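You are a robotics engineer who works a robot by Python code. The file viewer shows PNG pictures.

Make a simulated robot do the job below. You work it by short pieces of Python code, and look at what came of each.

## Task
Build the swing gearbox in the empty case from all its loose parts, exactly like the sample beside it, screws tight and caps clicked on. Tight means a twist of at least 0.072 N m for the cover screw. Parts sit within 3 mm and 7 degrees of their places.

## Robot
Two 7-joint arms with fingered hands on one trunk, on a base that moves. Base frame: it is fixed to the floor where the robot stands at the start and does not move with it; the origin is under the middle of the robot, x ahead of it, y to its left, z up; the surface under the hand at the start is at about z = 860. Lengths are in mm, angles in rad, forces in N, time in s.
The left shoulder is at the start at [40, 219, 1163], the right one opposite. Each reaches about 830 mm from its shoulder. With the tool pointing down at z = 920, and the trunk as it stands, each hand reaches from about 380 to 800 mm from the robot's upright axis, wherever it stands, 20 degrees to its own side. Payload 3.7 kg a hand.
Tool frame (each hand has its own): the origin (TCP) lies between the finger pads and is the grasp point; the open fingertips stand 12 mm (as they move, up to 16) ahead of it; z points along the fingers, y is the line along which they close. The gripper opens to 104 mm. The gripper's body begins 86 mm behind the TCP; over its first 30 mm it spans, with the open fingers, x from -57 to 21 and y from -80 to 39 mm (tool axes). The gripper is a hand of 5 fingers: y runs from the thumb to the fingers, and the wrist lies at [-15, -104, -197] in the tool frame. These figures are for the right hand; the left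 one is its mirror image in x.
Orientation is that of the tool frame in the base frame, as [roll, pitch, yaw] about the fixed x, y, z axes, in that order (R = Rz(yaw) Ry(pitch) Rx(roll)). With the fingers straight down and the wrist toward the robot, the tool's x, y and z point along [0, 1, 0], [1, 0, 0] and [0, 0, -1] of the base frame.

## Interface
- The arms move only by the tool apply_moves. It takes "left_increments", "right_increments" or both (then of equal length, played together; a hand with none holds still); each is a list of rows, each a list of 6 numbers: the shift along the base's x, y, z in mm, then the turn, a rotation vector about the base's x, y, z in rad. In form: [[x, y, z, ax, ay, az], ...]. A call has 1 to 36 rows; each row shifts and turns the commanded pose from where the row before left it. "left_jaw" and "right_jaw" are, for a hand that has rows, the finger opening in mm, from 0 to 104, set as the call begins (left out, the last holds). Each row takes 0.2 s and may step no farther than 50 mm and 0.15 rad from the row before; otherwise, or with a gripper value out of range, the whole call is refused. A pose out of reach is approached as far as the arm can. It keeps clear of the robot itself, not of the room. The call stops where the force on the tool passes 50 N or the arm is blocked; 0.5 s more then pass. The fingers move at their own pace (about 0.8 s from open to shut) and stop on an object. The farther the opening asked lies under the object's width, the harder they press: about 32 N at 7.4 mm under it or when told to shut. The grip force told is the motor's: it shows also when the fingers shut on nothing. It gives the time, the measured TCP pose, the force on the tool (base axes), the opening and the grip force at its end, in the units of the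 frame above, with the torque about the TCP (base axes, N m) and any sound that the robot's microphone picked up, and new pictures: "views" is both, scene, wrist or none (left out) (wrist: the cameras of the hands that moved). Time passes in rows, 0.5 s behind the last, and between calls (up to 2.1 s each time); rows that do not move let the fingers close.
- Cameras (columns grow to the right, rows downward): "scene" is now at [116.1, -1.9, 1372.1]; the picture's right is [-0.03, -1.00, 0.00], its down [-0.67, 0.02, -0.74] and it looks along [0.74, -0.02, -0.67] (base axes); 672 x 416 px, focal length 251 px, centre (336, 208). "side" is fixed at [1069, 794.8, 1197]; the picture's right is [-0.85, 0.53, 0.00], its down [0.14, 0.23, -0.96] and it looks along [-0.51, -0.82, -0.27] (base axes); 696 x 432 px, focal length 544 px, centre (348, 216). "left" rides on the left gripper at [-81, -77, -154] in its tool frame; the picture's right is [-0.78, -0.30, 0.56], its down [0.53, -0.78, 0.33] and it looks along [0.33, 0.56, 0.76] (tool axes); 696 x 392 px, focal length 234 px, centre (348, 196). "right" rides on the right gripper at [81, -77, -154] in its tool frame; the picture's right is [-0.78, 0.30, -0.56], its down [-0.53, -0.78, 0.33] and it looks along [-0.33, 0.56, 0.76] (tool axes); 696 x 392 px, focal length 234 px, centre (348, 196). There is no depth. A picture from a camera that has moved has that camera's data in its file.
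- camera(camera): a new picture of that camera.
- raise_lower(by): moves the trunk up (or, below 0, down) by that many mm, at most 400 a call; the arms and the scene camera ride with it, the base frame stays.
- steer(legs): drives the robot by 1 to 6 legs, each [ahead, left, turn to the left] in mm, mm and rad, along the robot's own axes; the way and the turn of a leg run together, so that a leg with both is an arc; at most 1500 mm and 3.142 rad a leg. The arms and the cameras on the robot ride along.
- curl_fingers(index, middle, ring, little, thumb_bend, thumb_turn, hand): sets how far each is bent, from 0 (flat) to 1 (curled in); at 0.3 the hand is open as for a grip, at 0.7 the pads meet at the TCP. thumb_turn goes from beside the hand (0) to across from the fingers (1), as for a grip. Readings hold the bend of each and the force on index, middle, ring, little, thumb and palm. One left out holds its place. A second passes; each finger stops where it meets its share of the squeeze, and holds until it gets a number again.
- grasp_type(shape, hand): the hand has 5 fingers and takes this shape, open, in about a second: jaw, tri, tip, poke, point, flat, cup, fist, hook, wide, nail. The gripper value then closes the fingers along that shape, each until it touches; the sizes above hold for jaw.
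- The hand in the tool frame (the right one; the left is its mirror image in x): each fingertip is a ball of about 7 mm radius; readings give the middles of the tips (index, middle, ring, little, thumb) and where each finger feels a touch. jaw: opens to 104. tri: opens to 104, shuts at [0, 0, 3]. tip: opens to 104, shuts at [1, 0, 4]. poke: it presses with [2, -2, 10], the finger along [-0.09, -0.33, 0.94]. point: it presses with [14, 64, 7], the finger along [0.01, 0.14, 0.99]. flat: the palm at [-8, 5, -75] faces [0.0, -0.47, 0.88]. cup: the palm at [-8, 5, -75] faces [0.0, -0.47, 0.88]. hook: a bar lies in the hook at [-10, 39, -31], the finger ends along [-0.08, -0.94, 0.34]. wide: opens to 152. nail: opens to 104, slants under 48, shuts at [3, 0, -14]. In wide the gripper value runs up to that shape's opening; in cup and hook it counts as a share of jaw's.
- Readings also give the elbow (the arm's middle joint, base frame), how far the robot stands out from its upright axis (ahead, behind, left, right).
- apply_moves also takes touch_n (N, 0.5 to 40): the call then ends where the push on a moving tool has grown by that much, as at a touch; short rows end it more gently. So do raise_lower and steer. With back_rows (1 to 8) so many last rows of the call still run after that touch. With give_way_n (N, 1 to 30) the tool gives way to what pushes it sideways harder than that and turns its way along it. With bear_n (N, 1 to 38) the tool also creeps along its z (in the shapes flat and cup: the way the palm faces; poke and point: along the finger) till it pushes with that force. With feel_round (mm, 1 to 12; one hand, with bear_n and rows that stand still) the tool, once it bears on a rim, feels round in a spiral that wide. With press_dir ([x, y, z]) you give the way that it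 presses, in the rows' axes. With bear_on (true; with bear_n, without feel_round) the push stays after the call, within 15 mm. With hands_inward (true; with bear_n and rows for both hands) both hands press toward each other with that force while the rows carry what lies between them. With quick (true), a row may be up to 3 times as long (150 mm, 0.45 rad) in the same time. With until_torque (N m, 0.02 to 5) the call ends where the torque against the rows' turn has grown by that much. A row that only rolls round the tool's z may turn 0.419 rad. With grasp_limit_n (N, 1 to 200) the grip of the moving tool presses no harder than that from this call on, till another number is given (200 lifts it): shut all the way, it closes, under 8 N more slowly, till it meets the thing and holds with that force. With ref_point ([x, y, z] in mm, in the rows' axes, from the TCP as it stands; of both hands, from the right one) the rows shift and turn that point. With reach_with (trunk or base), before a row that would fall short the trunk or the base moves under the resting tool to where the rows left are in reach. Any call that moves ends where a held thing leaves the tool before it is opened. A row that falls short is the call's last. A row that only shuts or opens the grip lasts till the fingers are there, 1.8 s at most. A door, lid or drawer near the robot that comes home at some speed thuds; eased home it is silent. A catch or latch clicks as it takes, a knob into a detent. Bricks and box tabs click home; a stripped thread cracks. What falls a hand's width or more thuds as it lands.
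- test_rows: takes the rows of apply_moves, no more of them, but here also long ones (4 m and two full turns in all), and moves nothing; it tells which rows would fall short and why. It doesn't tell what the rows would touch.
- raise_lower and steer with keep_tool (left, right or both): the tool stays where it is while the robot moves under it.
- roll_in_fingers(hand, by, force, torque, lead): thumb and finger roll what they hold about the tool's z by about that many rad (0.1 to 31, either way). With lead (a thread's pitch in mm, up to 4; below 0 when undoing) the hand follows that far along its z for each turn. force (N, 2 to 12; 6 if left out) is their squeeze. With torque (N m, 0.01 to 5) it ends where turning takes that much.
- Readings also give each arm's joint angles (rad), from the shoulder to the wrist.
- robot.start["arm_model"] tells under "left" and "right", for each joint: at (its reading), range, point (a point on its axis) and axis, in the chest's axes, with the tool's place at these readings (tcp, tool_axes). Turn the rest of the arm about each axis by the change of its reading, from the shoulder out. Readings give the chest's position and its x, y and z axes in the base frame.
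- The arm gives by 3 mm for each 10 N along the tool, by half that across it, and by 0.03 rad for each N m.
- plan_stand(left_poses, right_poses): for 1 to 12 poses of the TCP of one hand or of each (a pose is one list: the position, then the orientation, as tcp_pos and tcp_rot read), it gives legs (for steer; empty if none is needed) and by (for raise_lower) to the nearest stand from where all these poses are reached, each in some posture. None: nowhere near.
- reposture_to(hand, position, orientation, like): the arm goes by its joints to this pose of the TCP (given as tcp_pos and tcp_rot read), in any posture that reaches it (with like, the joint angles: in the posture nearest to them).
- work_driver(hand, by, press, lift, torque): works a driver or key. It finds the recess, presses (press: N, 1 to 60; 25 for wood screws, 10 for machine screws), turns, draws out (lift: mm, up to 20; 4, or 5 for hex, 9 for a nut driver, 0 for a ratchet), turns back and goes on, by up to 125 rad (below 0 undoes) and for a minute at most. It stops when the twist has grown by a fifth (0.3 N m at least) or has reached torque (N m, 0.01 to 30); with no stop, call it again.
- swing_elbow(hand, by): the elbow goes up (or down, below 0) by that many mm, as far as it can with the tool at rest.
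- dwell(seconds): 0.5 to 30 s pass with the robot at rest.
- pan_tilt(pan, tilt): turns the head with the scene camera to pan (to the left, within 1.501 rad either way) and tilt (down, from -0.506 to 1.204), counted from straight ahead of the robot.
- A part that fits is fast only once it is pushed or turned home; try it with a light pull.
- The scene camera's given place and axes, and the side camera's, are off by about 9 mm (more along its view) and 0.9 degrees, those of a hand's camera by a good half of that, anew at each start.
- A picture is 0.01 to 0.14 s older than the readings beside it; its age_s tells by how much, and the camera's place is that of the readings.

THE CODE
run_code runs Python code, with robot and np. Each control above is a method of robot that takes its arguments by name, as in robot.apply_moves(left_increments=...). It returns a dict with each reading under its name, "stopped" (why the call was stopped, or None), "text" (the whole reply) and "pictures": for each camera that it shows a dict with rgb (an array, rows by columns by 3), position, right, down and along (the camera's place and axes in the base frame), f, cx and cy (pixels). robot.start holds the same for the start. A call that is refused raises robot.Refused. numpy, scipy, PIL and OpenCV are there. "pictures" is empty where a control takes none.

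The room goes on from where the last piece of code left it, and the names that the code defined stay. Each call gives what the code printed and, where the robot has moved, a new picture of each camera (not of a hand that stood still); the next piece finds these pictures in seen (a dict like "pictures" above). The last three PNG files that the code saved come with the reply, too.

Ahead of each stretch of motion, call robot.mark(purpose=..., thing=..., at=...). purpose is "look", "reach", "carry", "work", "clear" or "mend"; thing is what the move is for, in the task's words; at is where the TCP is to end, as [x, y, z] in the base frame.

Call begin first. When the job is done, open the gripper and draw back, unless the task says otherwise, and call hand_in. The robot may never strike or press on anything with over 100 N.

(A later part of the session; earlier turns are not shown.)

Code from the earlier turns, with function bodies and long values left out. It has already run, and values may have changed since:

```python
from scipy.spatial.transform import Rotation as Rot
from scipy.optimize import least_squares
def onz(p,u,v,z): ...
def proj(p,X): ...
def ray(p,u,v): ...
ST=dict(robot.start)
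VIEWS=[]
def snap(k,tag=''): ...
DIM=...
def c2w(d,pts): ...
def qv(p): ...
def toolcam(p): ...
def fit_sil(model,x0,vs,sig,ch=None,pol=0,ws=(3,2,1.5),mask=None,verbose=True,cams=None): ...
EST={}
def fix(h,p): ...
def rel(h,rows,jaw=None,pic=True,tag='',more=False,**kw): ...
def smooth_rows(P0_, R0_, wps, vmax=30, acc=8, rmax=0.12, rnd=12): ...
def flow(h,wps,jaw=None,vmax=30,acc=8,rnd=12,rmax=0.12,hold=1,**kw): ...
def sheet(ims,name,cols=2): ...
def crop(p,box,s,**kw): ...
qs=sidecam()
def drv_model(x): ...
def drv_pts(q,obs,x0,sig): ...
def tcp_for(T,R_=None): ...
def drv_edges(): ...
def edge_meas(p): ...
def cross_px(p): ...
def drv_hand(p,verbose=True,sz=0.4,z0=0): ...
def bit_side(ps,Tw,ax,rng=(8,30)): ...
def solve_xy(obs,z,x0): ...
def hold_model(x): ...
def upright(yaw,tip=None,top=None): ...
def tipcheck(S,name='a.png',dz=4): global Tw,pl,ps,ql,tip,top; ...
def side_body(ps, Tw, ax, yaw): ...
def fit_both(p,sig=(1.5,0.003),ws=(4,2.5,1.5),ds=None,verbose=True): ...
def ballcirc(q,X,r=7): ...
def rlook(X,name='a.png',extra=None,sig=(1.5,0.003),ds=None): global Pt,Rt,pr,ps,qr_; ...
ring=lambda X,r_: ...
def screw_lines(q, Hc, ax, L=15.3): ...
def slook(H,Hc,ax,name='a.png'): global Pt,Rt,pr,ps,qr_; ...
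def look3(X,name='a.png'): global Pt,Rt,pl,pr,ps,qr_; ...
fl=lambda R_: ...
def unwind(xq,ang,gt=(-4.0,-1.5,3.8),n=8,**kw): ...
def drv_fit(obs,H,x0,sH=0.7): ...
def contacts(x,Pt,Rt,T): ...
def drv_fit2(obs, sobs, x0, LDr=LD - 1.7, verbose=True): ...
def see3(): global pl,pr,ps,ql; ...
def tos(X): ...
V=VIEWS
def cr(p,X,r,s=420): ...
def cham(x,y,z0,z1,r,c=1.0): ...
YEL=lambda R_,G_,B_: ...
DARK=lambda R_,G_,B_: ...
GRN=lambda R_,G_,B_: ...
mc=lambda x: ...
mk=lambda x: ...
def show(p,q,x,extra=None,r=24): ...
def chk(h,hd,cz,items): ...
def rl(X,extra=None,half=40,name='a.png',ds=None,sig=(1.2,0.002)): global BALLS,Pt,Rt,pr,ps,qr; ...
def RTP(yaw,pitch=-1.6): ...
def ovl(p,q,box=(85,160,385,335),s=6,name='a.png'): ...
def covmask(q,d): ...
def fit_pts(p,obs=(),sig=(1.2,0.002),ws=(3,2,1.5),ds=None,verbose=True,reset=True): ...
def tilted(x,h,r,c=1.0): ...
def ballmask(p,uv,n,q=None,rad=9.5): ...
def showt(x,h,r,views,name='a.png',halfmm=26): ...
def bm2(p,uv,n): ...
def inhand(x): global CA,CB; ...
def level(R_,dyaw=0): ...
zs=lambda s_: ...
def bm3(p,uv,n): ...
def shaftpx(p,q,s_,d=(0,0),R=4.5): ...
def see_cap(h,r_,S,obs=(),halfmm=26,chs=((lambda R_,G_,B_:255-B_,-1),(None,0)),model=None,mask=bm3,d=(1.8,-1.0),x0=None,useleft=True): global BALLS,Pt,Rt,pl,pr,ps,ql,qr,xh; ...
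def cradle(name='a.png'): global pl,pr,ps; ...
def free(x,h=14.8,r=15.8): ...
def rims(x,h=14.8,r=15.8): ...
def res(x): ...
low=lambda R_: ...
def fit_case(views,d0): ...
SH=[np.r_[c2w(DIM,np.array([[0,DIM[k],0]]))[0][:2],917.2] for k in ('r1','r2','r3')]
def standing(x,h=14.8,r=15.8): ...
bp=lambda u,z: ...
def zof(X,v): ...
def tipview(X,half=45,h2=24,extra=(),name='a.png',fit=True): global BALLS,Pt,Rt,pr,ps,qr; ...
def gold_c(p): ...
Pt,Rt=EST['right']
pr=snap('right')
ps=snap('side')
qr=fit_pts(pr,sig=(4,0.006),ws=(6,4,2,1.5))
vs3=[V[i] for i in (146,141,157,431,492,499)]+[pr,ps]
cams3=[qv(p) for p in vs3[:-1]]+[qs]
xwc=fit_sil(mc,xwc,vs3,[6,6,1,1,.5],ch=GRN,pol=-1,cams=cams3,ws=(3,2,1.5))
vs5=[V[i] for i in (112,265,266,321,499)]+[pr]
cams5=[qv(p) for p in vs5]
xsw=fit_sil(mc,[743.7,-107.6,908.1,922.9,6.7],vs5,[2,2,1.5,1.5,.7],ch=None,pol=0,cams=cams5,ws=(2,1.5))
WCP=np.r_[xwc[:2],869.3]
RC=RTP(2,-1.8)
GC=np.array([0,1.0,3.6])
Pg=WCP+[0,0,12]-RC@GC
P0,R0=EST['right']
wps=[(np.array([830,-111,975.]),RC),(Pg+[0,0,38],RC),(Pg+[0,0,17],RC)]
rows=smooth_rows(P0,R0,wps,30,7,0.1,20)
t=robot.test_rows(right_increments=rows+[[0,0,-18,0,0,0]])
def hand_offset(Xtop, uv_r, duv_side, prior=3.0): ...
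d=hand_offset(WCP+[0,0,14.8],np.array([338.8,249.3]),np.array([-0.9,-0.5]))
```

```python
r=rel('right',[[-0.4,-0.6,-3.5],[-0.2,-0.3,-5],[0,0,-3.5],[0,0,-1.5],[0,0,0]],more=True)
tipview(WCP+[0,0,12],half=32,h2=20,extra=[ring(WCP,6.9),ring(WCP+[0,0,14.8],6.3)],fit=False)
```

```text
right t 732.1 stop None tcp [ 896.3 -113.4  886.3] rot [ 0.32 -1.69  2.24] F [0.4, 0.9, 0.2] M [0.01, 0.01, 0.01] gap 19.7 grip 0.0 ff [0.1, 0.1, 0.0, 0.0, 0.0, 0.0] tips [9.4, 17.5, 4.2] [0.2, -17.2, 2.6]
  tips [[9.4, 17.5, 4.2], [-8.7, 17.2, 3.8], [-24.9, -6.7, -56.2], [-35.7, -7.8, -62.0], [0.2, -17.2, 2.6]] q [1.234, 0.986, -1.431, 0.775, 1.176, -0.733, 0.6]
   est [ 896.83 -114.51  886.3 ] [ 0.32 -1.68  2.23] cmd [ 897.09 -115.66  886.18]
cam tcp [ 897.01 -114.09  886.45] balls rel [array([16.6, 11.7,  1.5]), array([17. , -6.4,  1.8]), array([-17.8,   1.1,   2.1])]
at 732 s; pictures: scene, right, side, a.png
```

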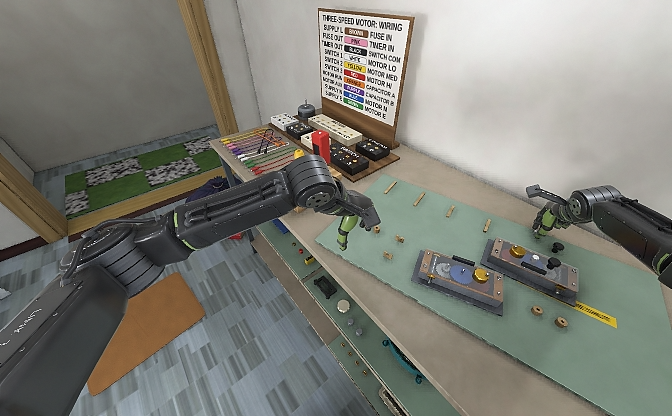

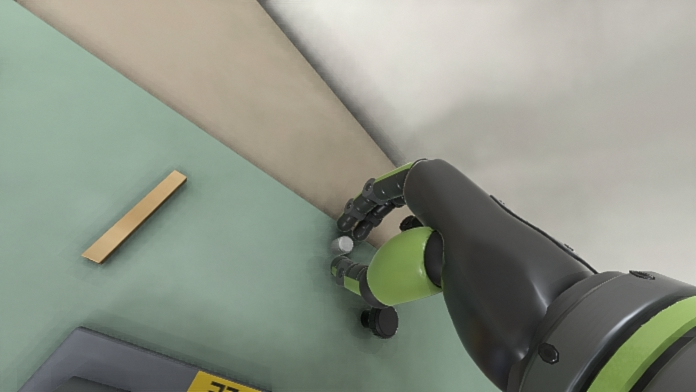

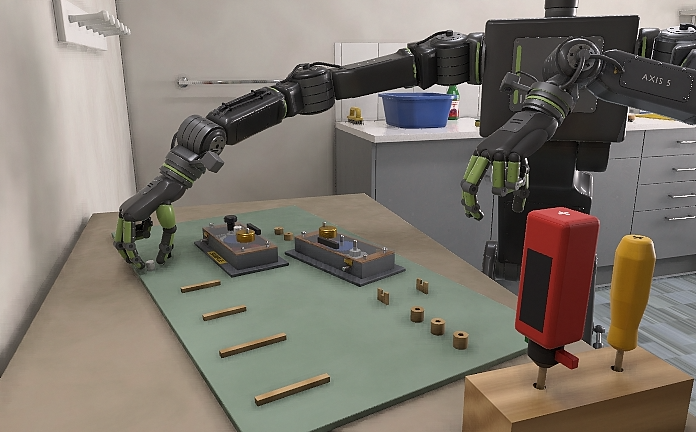

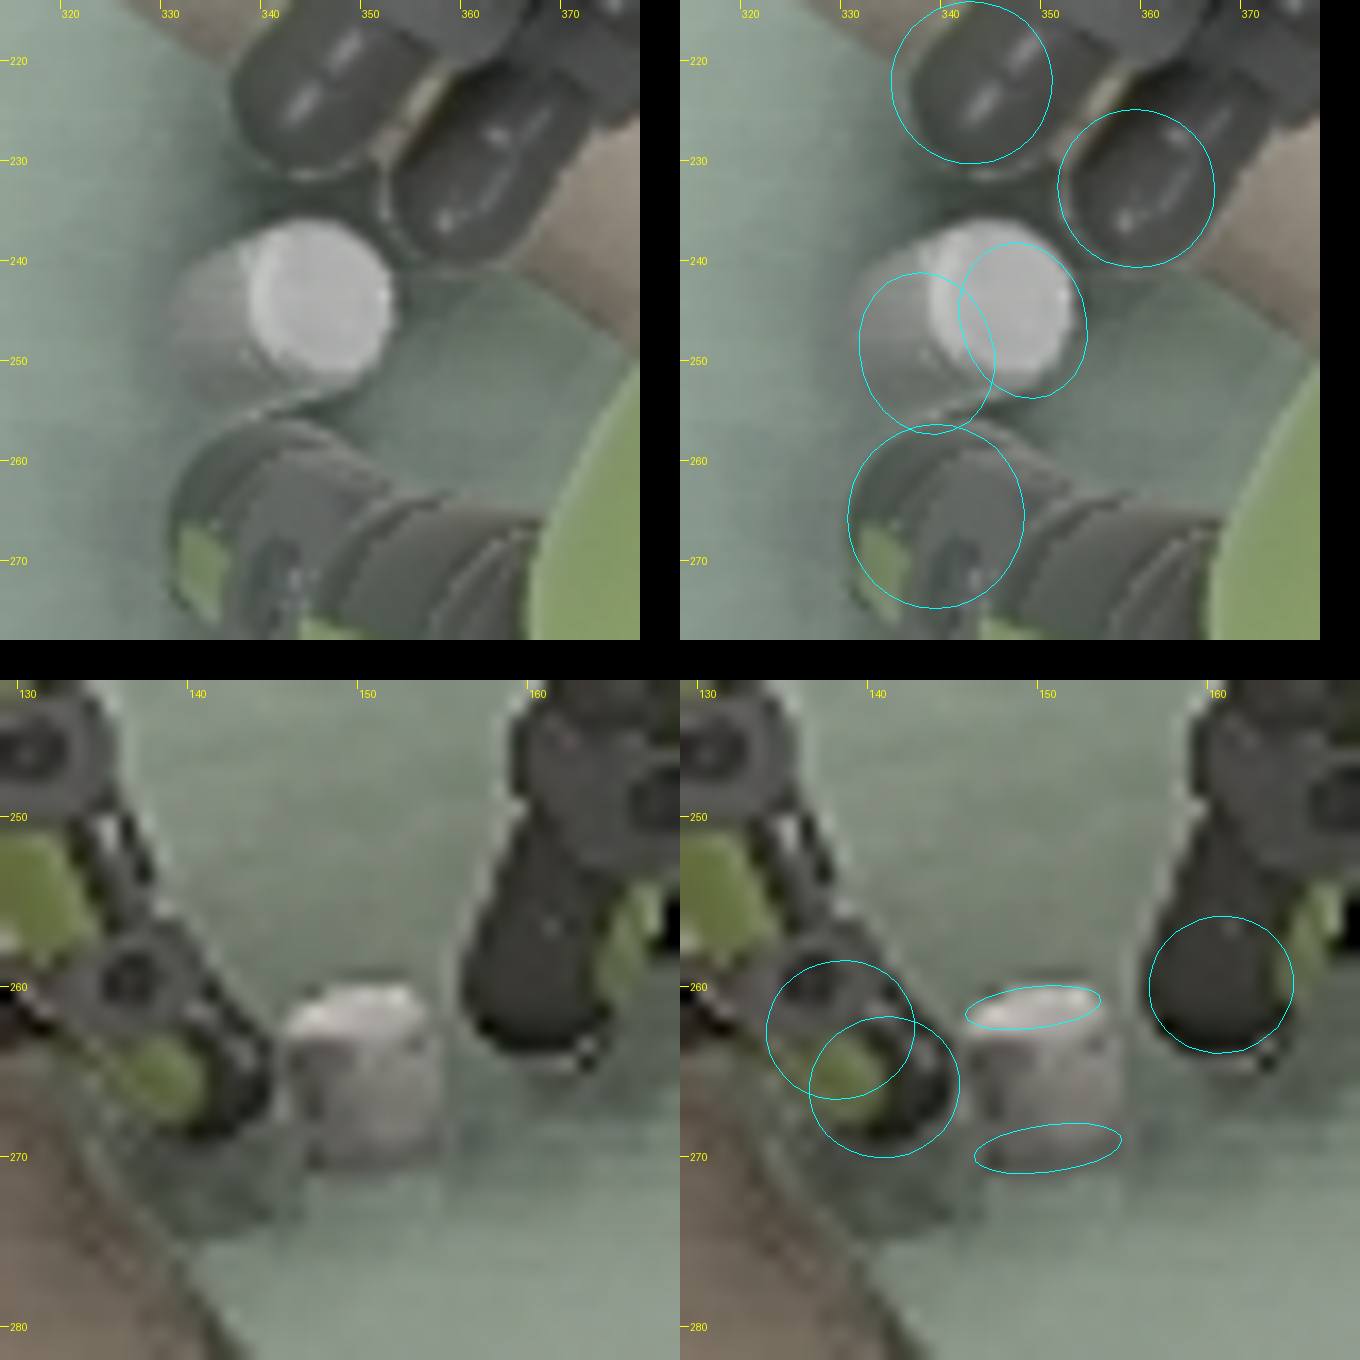

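```python
d=hand_offset(WCP+[0,0,14.8],np.array([346.0,243.7]),np.array([-0.6,-0.7]))
print('cap top in tool',Rt.T@(WCP+[0,0,14.8]-Pt-d))
# finger balls as the right camera sees them, on the plane of their height
tc=toolcam(pr)
for uv in ((344.7,223.3),(360.3,232.8),(339.8,265.6)): 
    print([ (tc['position']+ray(tc,*uv)*(z-tc['position'][2])/ray(tc,*uv)[2]).round(1) for z in (2.6,3.8)])
```

```text
offset [-0.31 -2.91 -0.1 ] [-0.4  0.4  1.1  0.6 -0.1 -1.  -0. ]
cap top in tool [1.32 0.95 2.29]
[array([ 8.5, 16.5,  2.6]), array([ 7.9, 17.2,  3.8])]
[array([-8.6, 16.9,  2.6]), array([-9.3, 17.6,  3.8])]
[array([  0. , -17.1,   2.6]), array([ -0.6, -16.7,   3.8])]
at 732 s; pictures: none, as the robot has not moved
```

```python
m=Rt@np.array([1.7,0.8,2.0]); print(m)
r=rel('right',[list(m*0.6),list(m*0.4),[0,0,0]],more=True)
tipview(WCP+[0,0,12],half=32,h2=20,extra=[ring(WCP,6.9),ring(WCP+[0,0,14.8],6.3)],fit=False)
def white_c(p,box=(330,228,362,260)):
    x0,y0,x1,y1=box; im=np.asarray(p['rgb'],float)[y0:y1,x0:x1].min(2); top=np.percentile(im,93); m=np.clip((im-(top-30))/15,0,1); yy,xx=np.mgrid[y0:y1,x0:x1]+.5
    return np.array([(m*xx).sum(),(m*yy).sum()])/m.sum(),m.sum()
print(white_c(pr),white_c([v for v in VIEWS if v['cam']=='right'][-3]))
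```

```text
[ 0.79  1.74 -1.97]
right t 732.8 stop None tcp [ 897.2 -112.3  885.1] rot [ 0.32 -1.69  2.24] F [-0.4, 0.2, -0.7] M [0.01, 0.02, 0.03] gap 19.7 grip 0.0 ff [0.1, 0.0, 0.1, 0.1, 0.0, 0.1] tips [9.4, 17.5, 4.2] [0.2, -17.2, 2.6]
  tips [[9.4, 17.5, 4.2], [-8.7, 17.2, 3.8], [-24.9, -6.7, -56.2], [-35.7, -7.8, -62.0], [0.2, -17.2, 2.6]] q [1.23, 0.977, -1.431, 0.764, 1.175, -0.73, 0.6]
   est [ 897.21 -112.7   884.64] [ 0.32 -1.68  2.22] cmd [ 897.62 -112.77  884.33]
cam tcp [ 896.69 -113.    884.59] balls rel [array([16.3, 12.7, -0.3]), array([16.7, -5.4, -0.1]), array([-18.1,   2.2,   0.2])]
(array([348.92, 245.42]), np.float64(165.4)) (array([345.76, 243.8 ]), np.float64(165.86666666666667))
at 733 s; pictures: scene, side, a.png
```

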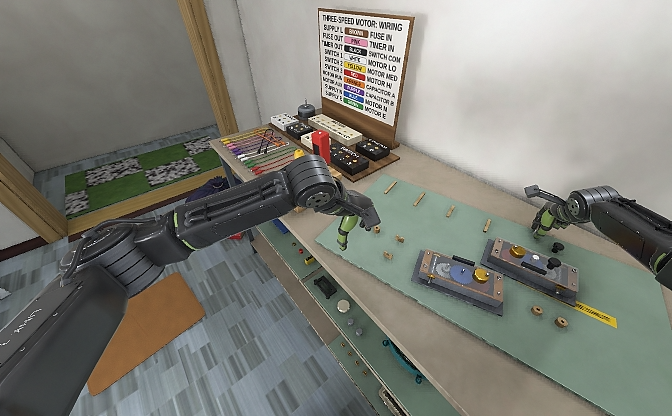

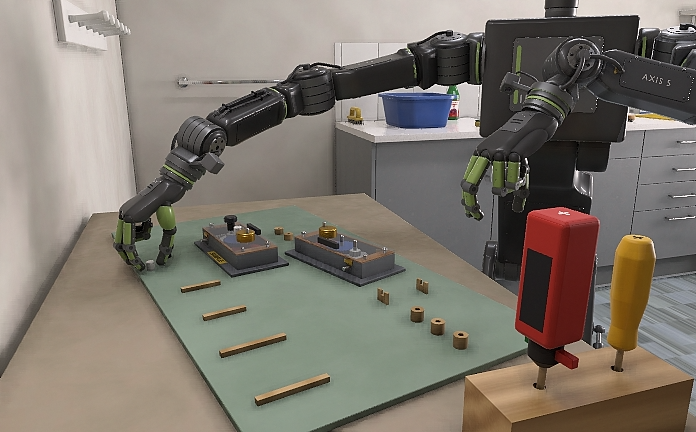

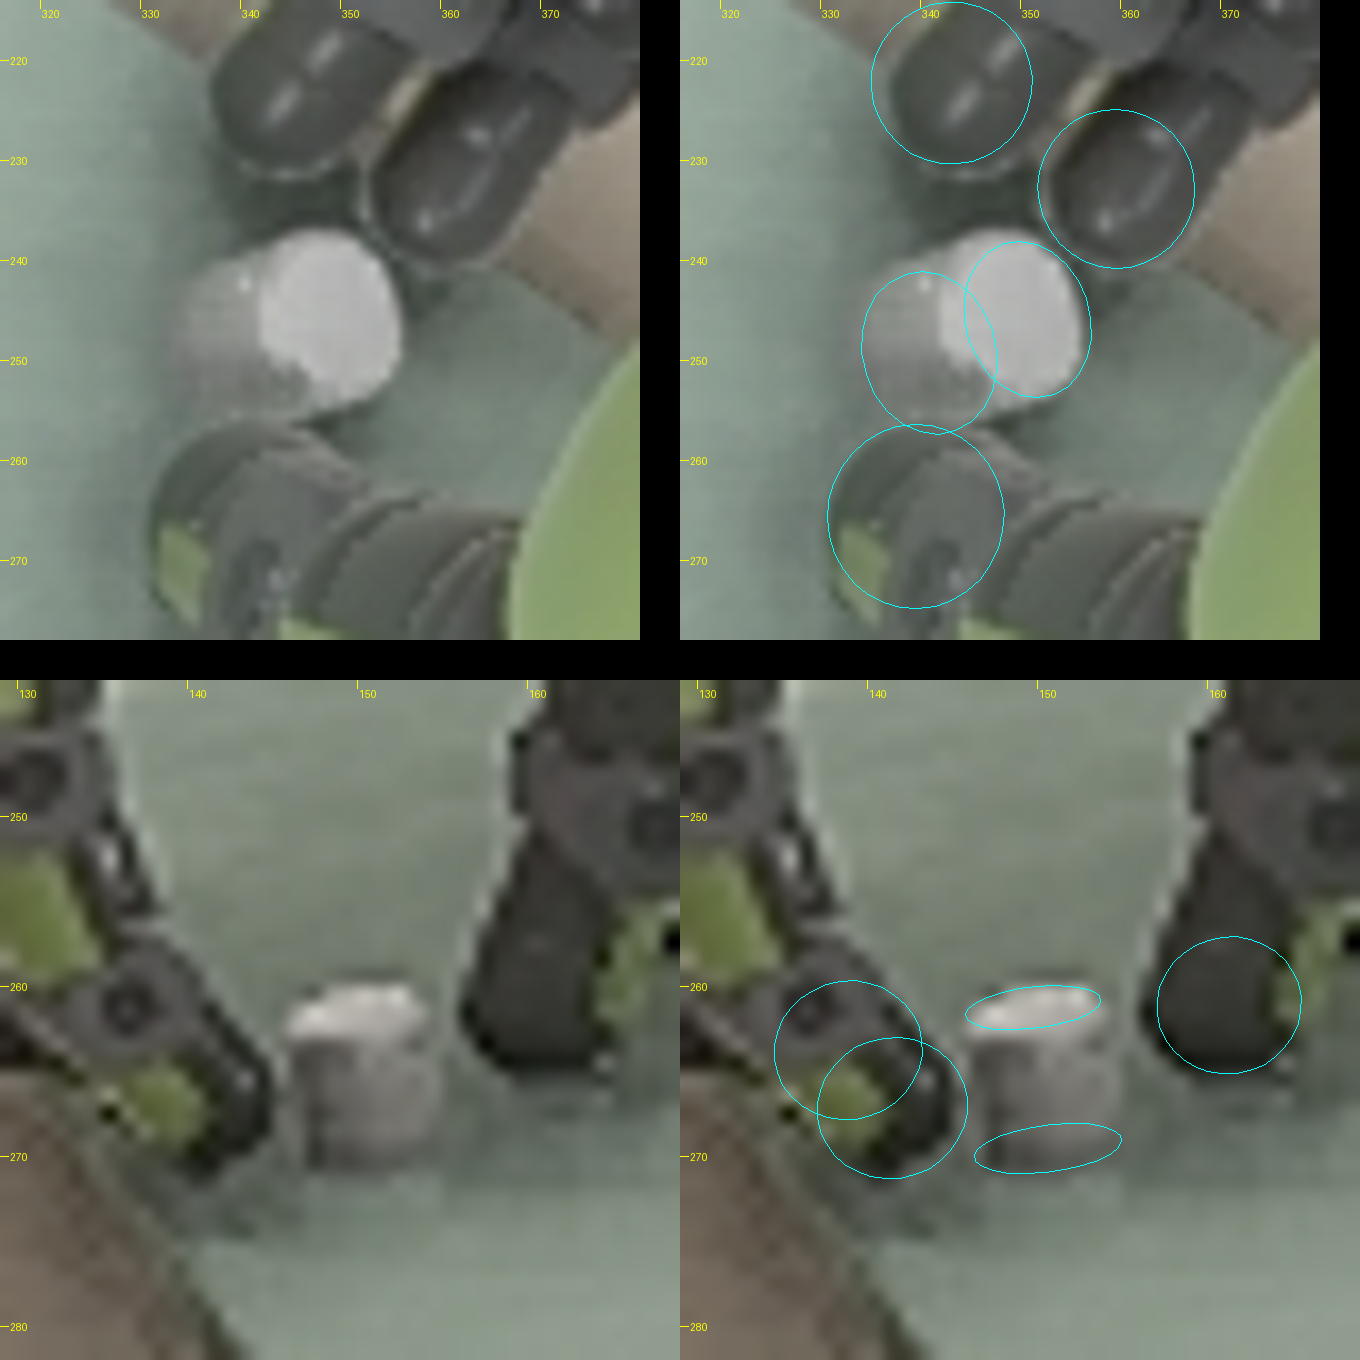

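```python
tc=toolcam(pr); print([(tc['position']+ray(tc,349.1,245.4)*(z-tc['position'][2])/ray(tc,349.1,245.4)[2]).round(1) for z in (0,1)])
r=rel('right',[[0]*6]*2,jaw=0,grasp_limit_n=4.5,more=True)
tipview(WCP+[0,0,12],half=32,h2=20,extra=[ring(WCP,6.9),ring(WCP+[0,0,14.8],6.3)],fit=False); print(white_c(pr))
```

```text
[array([-0.7,  0.2,  0. ]), array([-1.2,  0.6,  1. ])]
right t 734.1 stop None tcp [ 897.1 -112.1  885. ] rot [ 0.32 -1.69  2.24] F [0.6, -0.7, -0.5] M [0.0, -0.01, 0.02] gap 6.8 grip 3.4 ff [2.0, 2.6, 0.0, 0.1, 3.6, 0.0] tips [9.5, 8.9, 3.8] [0.0, -11.9, 2.9]
  tips [[9.5, 8.9, 3.8], [-7.5, 9.3, 4.5], [-24.7, -6.6, -59.0], [-36.3, -8.1, -64.7], [0.0, -11.9, 2.9]] q [1.23, 0.977, -1.431, 0.766, 1.175, -0.73, 0.6]
  extra {'left_mean force': [-0.17, 0.07, 0.23], 'right_mean force': [0.11, 0.0, 0.01], 'right_touch': [[5.2, 5.1, 3.9], [-4.5, 7.6, 4.3], None, None, [1.3, -5.4, 2.8]]}
   est [ 896.99 -112.54  884.7 ] [ 0.33 -1.68  2.23] cmd [ 897.21 -112.7   884.64]
cam tcp [ 896.6  -112.78  884.48] balls rel [array([ 7.6, 12.7, -0.3]), array([ 8.7, -4.3, -1.1]), array([-12.9,   2.4,  -0.1])]
(array([348.37, 244.63]), np.float64(178.0))
at 734 s; pictures: scene, right, side, a.png
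```

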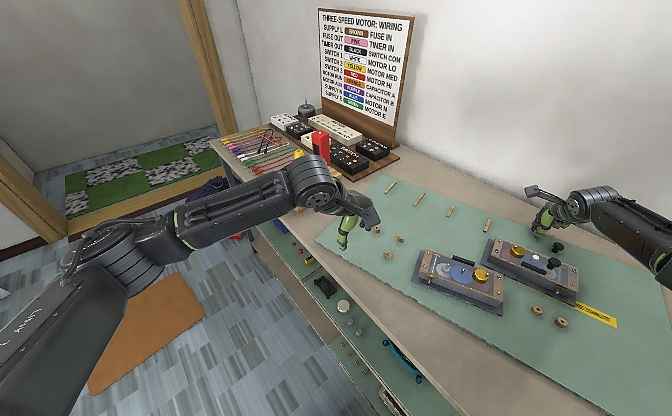

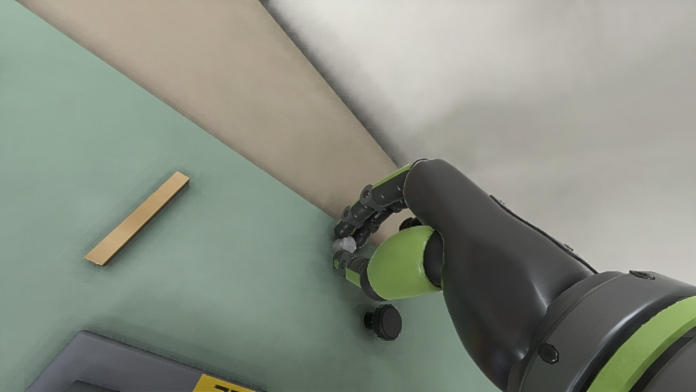

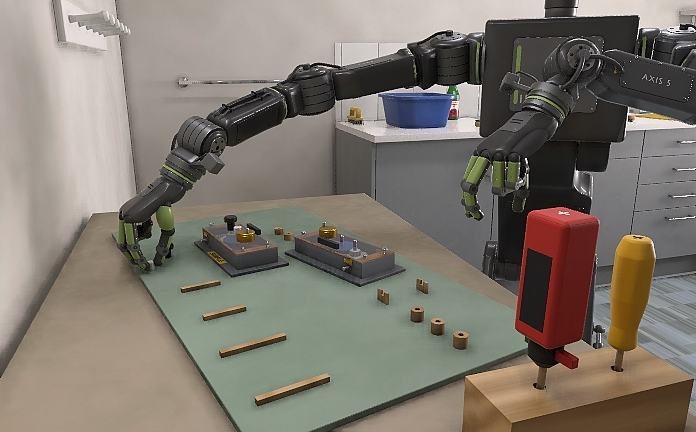

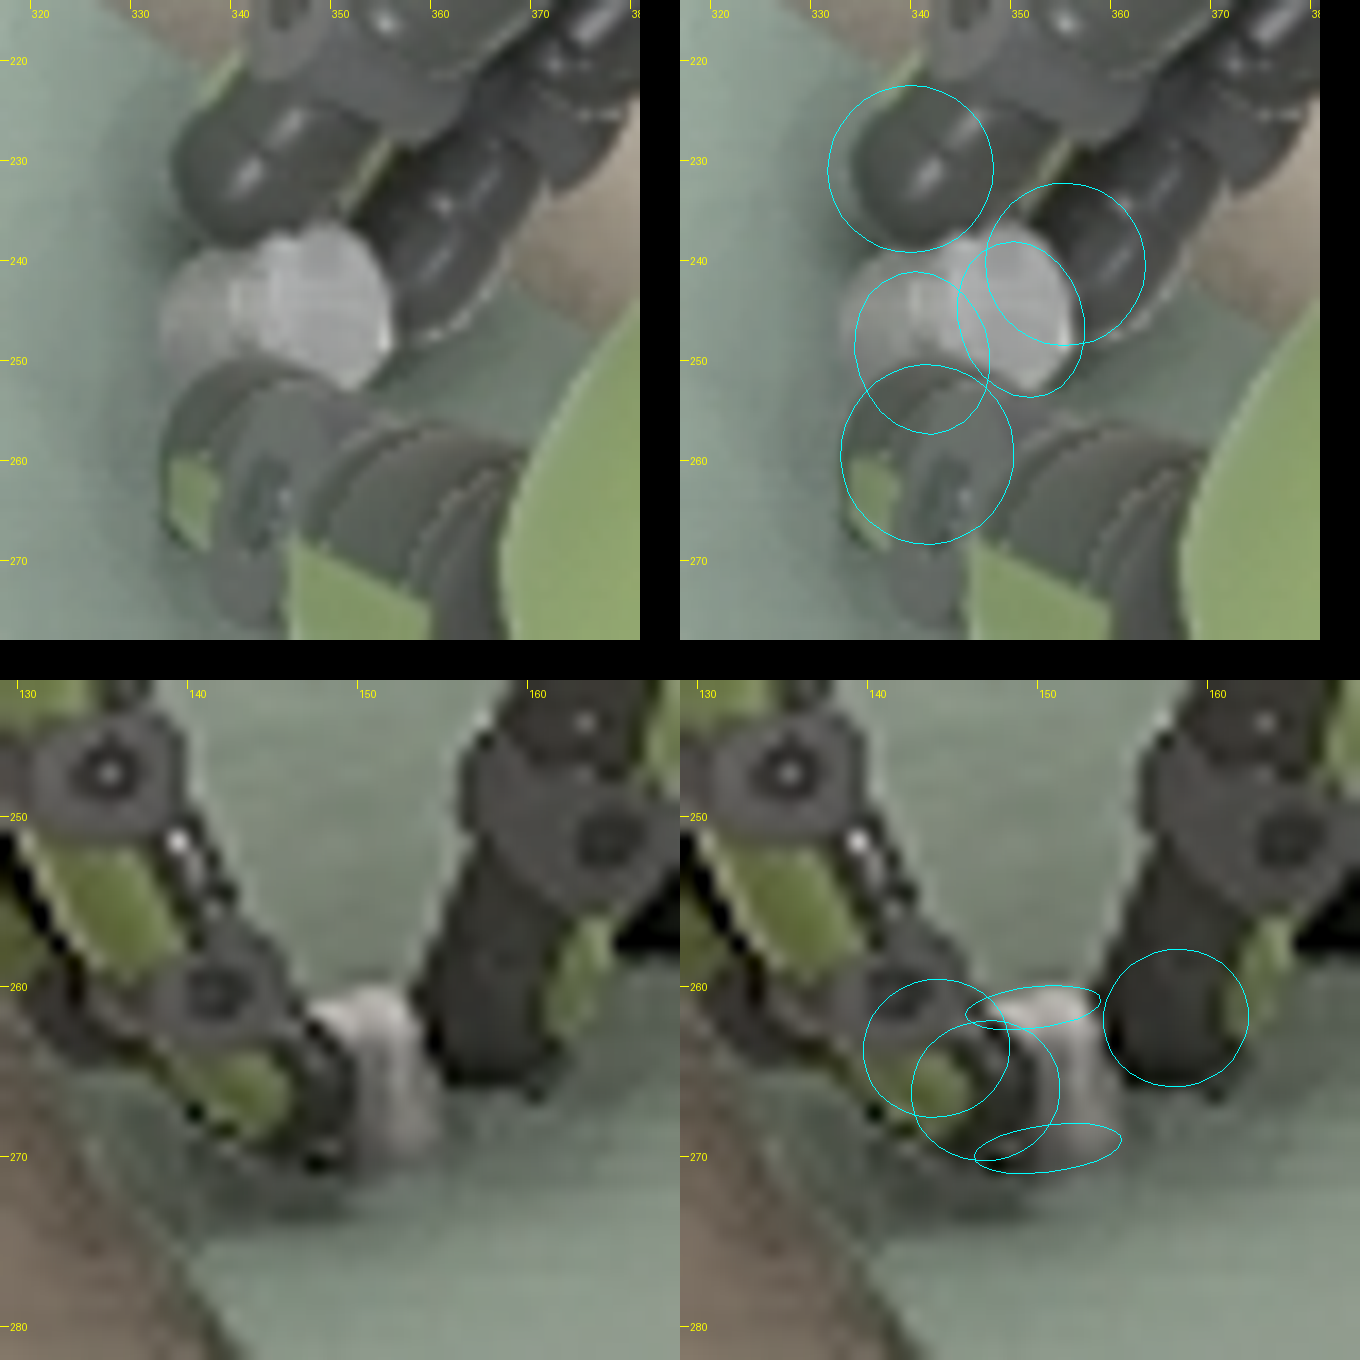

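```python
p2=snap('right'); w1,w2=white_c(pr),white_c(p2); print(w1,w2)
CA=Rt.T@[0,0,1.]; CB=np.array([-0.5,0.6,0.2])-14.8*CA; print(CB)
RP=level(Rt,10); Pg=SH[1]+[0,0,8]-RP@CB
P0,R0=EST['right']; P0=P0+[0,-2.5,0]; EST['right']=(P0,R0)
wps=[(P0+[0,0,40],None),(np.array([835,-85,966.]),None),(np.array([680,-10,964.]),RP),(Pg+[0,0,12],RP),(Pg,RP)]
rows=smooth_rows(P0,R0,wps,30,7,0.1,18)
t=robot.test_rows(right_increments=rows+[[0,0,-18,0,0,0]]); print(len(rows),t['text'][:100])
if 'every row is in reach' in t['text'] and np.linalg.norm(w1[0]-w2[0])<0.6:
    robot.mark(purpose='carry',thing='white cap',at=[float(v) for v in Pg])
    r=flow('right',wps,vmax=30,acc=7,rnd=18,more=True)
    pr=snap('right'); ps=snap('side'); pl=snap('left'); ql=fit_pts(pl,sig=(4,0.006),ws=(6,4,2,1.5)); qr=fit_pts(pr,sig=(4,0.006),ws=(6,4,2,1.5)); fix('right',pr); Pt,Rt=EST['right']; print(white_c(pr))
    a_=Rt@CA; x0=np.r_[Pt+Rt@CB,-a_[1],a_[0]]; print(x0[:3]-SH[1]); showt(x0,14.8,6.9,[(pr,qr),(ps,qs),(pl,ql)],halfmm=26); ovl(pr,qr,box=(150,140,450,330),name='b.png')
```

```text
(array([348.37, 244.63]), np.float64(178.0)) (array([348.53, 244.63]), np.float64(174.13333333333333))
[-0.58  0.17 14.99]
17 every row is in reach
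right fingertips at the last pose, as now bent (base frame): [[613.0, 39.0, 91
rows 18
right t 737.9 stop None tcp [604.5  29.4 941. ] rot [ 0.46 -1.6  12.04] F [0.4, -0.4, 0.3] M [0.02, 0.0, 0.01] gap 5.2 grip 4.6 ff [1.7, 3.1, 0.0, 0.0, 4.3, 0.1] tips [9.5, 8.9, 3.8] [-0.5, -11.3, 4.0]
  tips [[9.5, 8.9, 3.8], [-9.7, 9.3, 3.9], [-25.2, -5.1, -63.4], [-37.4, -6.0, -67.4], [-0.5, -11.3, 4.0]] q [1.285, 1.213, -1.515, 2.171, 0.686, -1.381, 1.531]
  extra {'right_touch': [[5.0, 5.0, 3.5], [-4.9, 5.6, 4.2], None, None, [-1.3, -5.4, 3.9]]}
   est [604.78  26.73 940.77] [ 0.47 -1.62 12.1 ] cmd [604.99  25.17 940.19]
view 522 n [60, 25] med 0.36 pts [] e [-2.18  0.25  2.12] [ 0.04 -3.1  -3.02]
view 520 n [52, 0] med 0.14 pts [] e [-0.88  2.   -0.92] [-1.16  0.34 -2.75]
fix right [603.67  27.71 940.43] [ 0.39 -1.61 11.84]
(array([338.38, 245.41]), np.float64(104.33333333333334))
[-1.32  2.51  8.25]
at 738 s; pictures: scene, right, side, a.png, b.png
```

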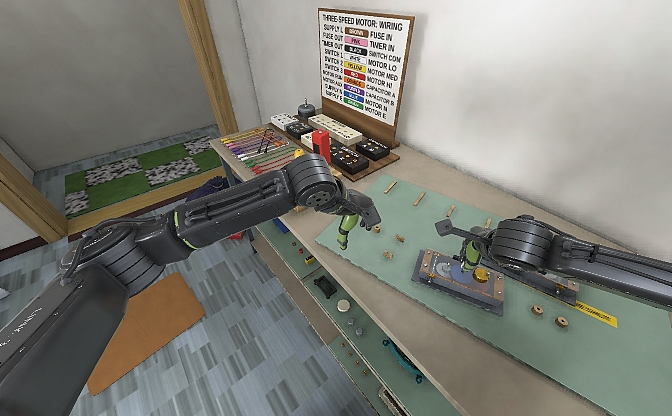

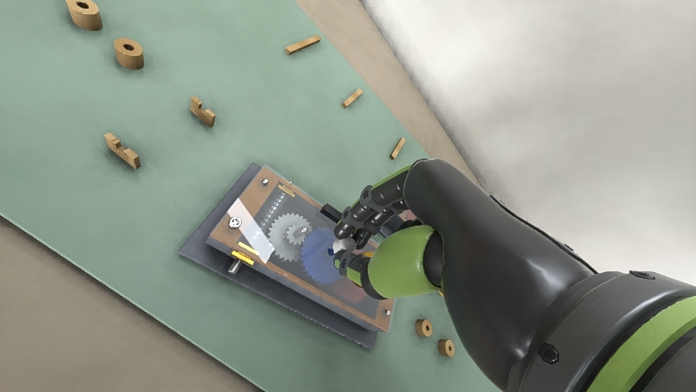

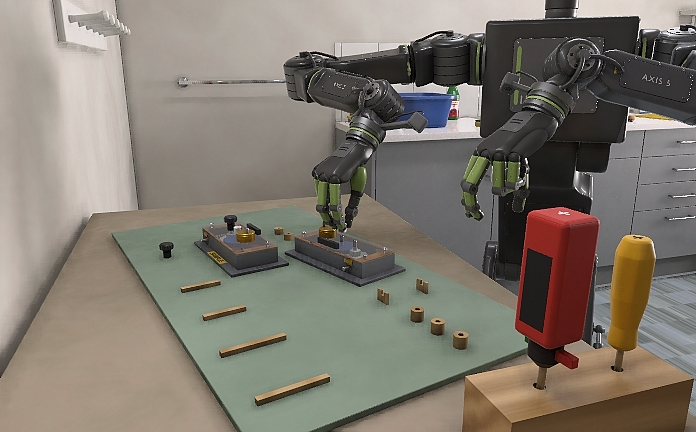

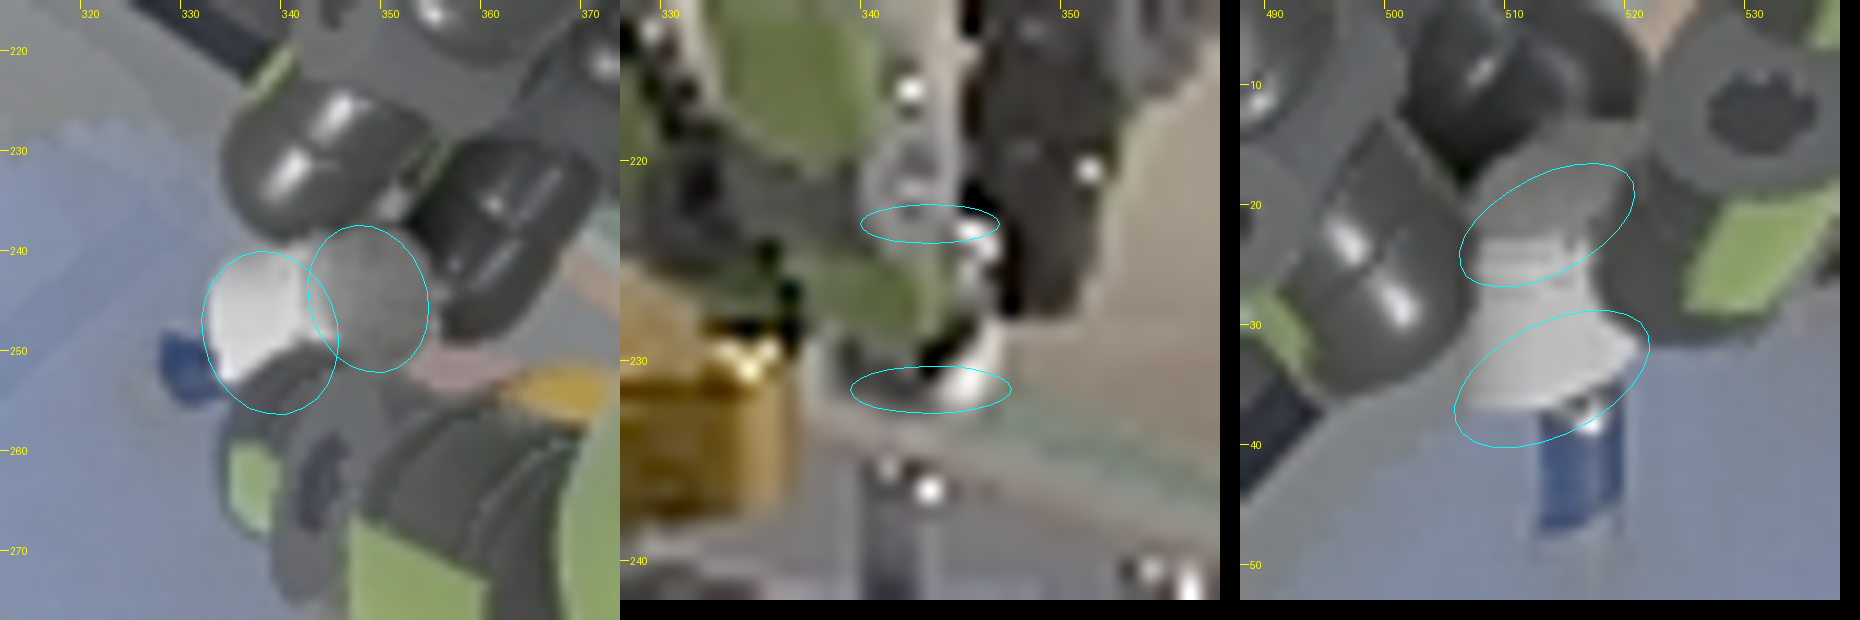

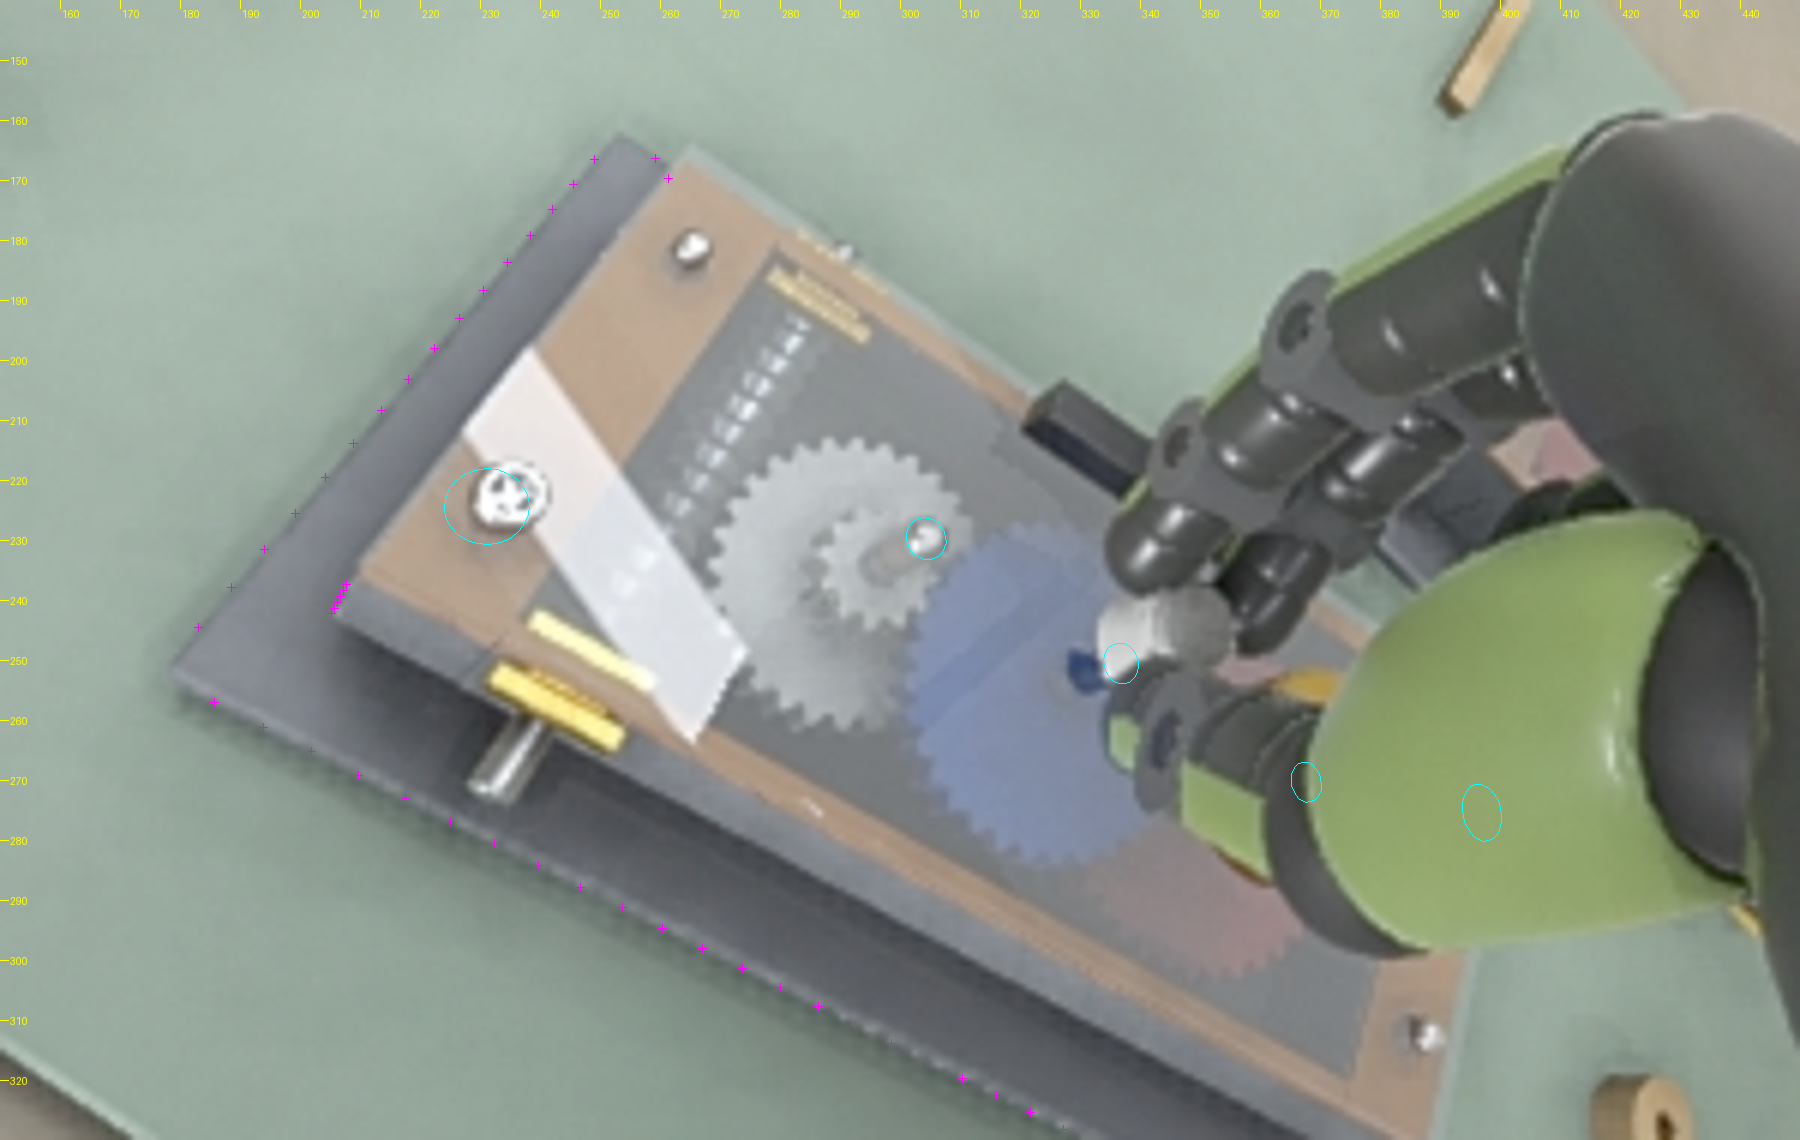

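```python
print('side',proj(qs,np.array(SH)),'left',proj(ql,np.array(SH)))
sheet([crop(pl,(480,5,540,75),12,gamma=0.8,pts=proj(ql,np.array(SH[:2]+[np.r_[s_[:2],906.7] for s_ in SH[:2]]))),crop(ps,(332,218,362,250),26,gamma=0.8,pts=proj(qs,np.array(SH[:2]+[np.r_[s_[:2],906.7] for s_ in SH[:2]])))],'a.png',2)
```

```text
side [[355.72 240.56]
 [342.14 235.82]
 [328.56 231.08]] left [[489.39  65.88]
 [515.32  38.96]
 [544.21   8.95]]
at 738 s; pictures: a.png
```

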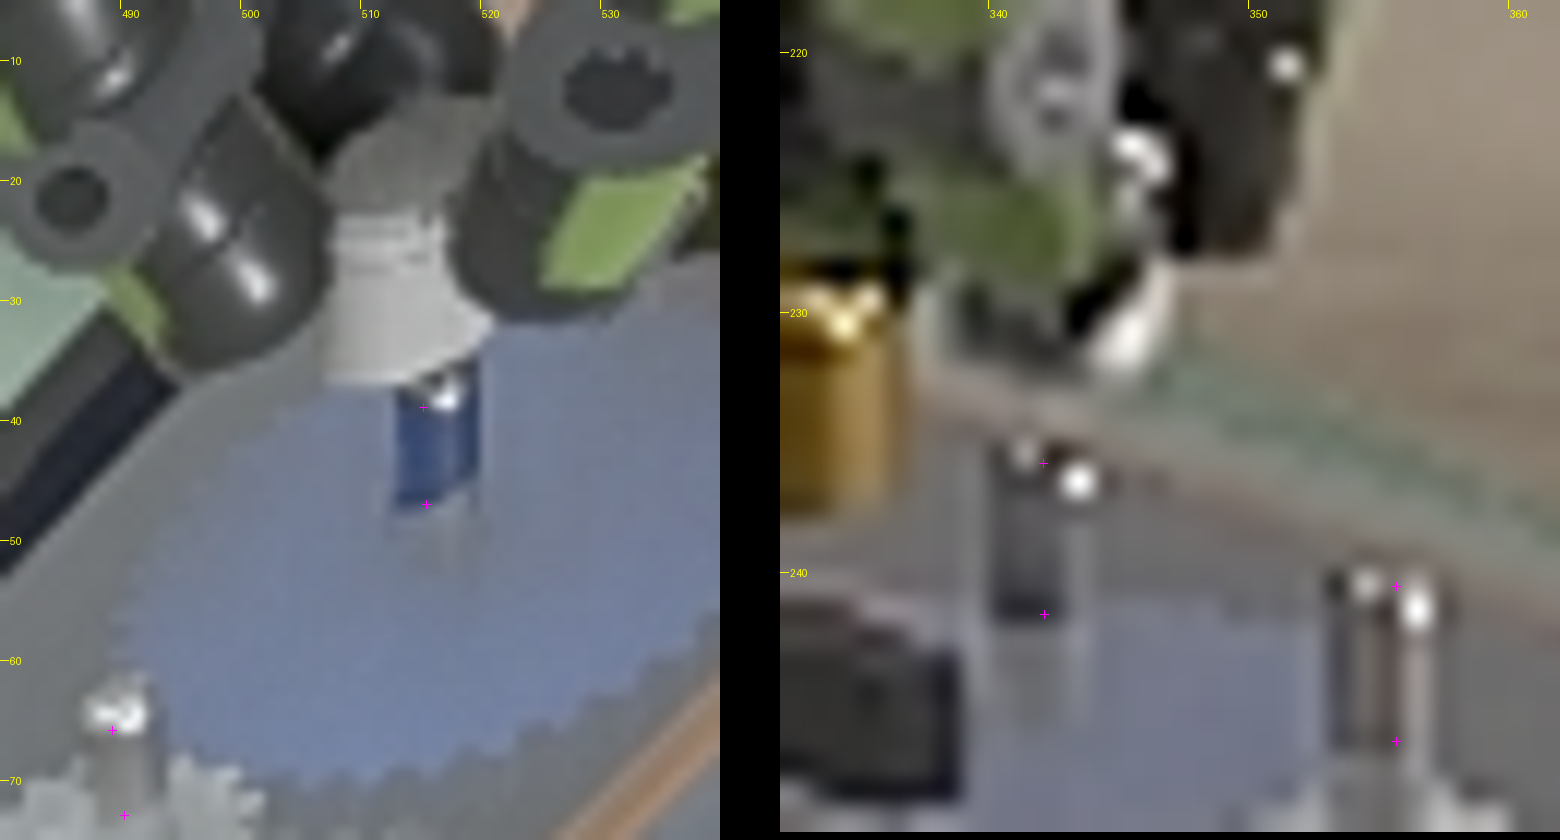

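```python
DIM['cx']+=0.55; DIM['cy']-=0.35
SH=[np.r_[c2w(DIM,np.array([[0,DIM[k],0]]))[0][:2],917.2] for k in ('r1','r2','r3')]
ql=fit_pts(pl,[(SH[0],(489.8,64.0)),(SH[1],(516.3,37.0))],sig=(3,0.006),ws=(4,2,1.5)); qr=fit_pts(pr,[(SH[0],(304.4,229.5))],sig=(3,0.005),ws=(4,2,1.5)); fix('right',pr); Pt,Rt=EST['right']
T=np.array(ST['right_fingertips']); BALLS=[Pt+Rt@T[k] for k in (0,1,4)]
a_=Rt@CA; x0=np.r_[Pt+Rt@CB,-a_[1],a_[0]]; print('pred',x0[:3]-SH[1])
def manual(x0,h,r_,obs,sig=(2,2,2,.04,.04)):
    # obs: (camera, 'b'|'t', list of px on that rim)
    t=np.linspace(0,2*np.pi,721); c=np.c_[np.cos(t),np.sin(t),0*t]
    def res(x):
        R_=Rot.from_rotvec([x[3],x[4],0]).as_matrix(); C={'b':(c*r_)@R_.T+x[:3],'t':(c*(r_-.4)+[0,0,h-.3])@R_.T+x[:3]}; out=[(x-x0)/np.array(sig)]
        for q,k,O in obs:
            U=proj(q,C[k]); cen=U.mean(0)
            for o_ in np.array(O,float):
                dd=np.linalg.norm(U-o_,axis=1); i=dd.argmin(); out.append([np.sign(np.linalg.norm(o_-cen)-np.linalg.norm(U[i]-cen))*dd[i]/0.35])
        return np.concatenate(out)
    o=least_squares(res,x0,x_scale=[1,1,1,.03,.03],diff_step=None,jac='3-point'); print('res',o.fun[5:].round(1)); return o.x
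xh=manual(x0,14.8,6.9,[(ql,'b',[(506.9,35),(509.5,37.0),(514,36.6),(518,34.6),(521,32)]),(ql,'t',[(507.3,20.5),(511,16),(517,12.8)]),(qr,'b',[(332.9,246),(334.3,241.8),(334.3,252)]),(qr,'t',[(355,244),(351,238.3),(353.3,250.5)]),(qs,'b',[(344.5,232.4),(346.9,231)])])
print(xh[:3]-SH[1],np.degrees(xh[3:])); showt(xh,14.8,6.9,[(pr,qr),(ps,qs),(pl,ql)],halfmm=20)
```

```text
view 522 n [59, 23] med 0.41 pts [-0.01  0.25 -0.28 -0.01] e [ 0.56  1.67 -3.43] [-6.81 -5.64 -7.93]
view 520 n [52, 0] med 0.15 pts [-0.01  0.13] e [-0.65  1.29 -1.  ] [ 0.13 -0.99 -2.31]
fix right [604.13  27.25 940.39] [ 0.46 -1.7  11.87]
pred [-1.4   2.42  8.21]
res [-0.9 -0.8 -1.1 -1.5 -1.4 -1.4 -1.1  0.6  0.1  1.1 -0.6 -0.7 -1.2 -1.7  1.1 -0.2]
[-1.14  2.36  9.55] [-3.28 -5.13]
at 738 s; pictures: a.png
```

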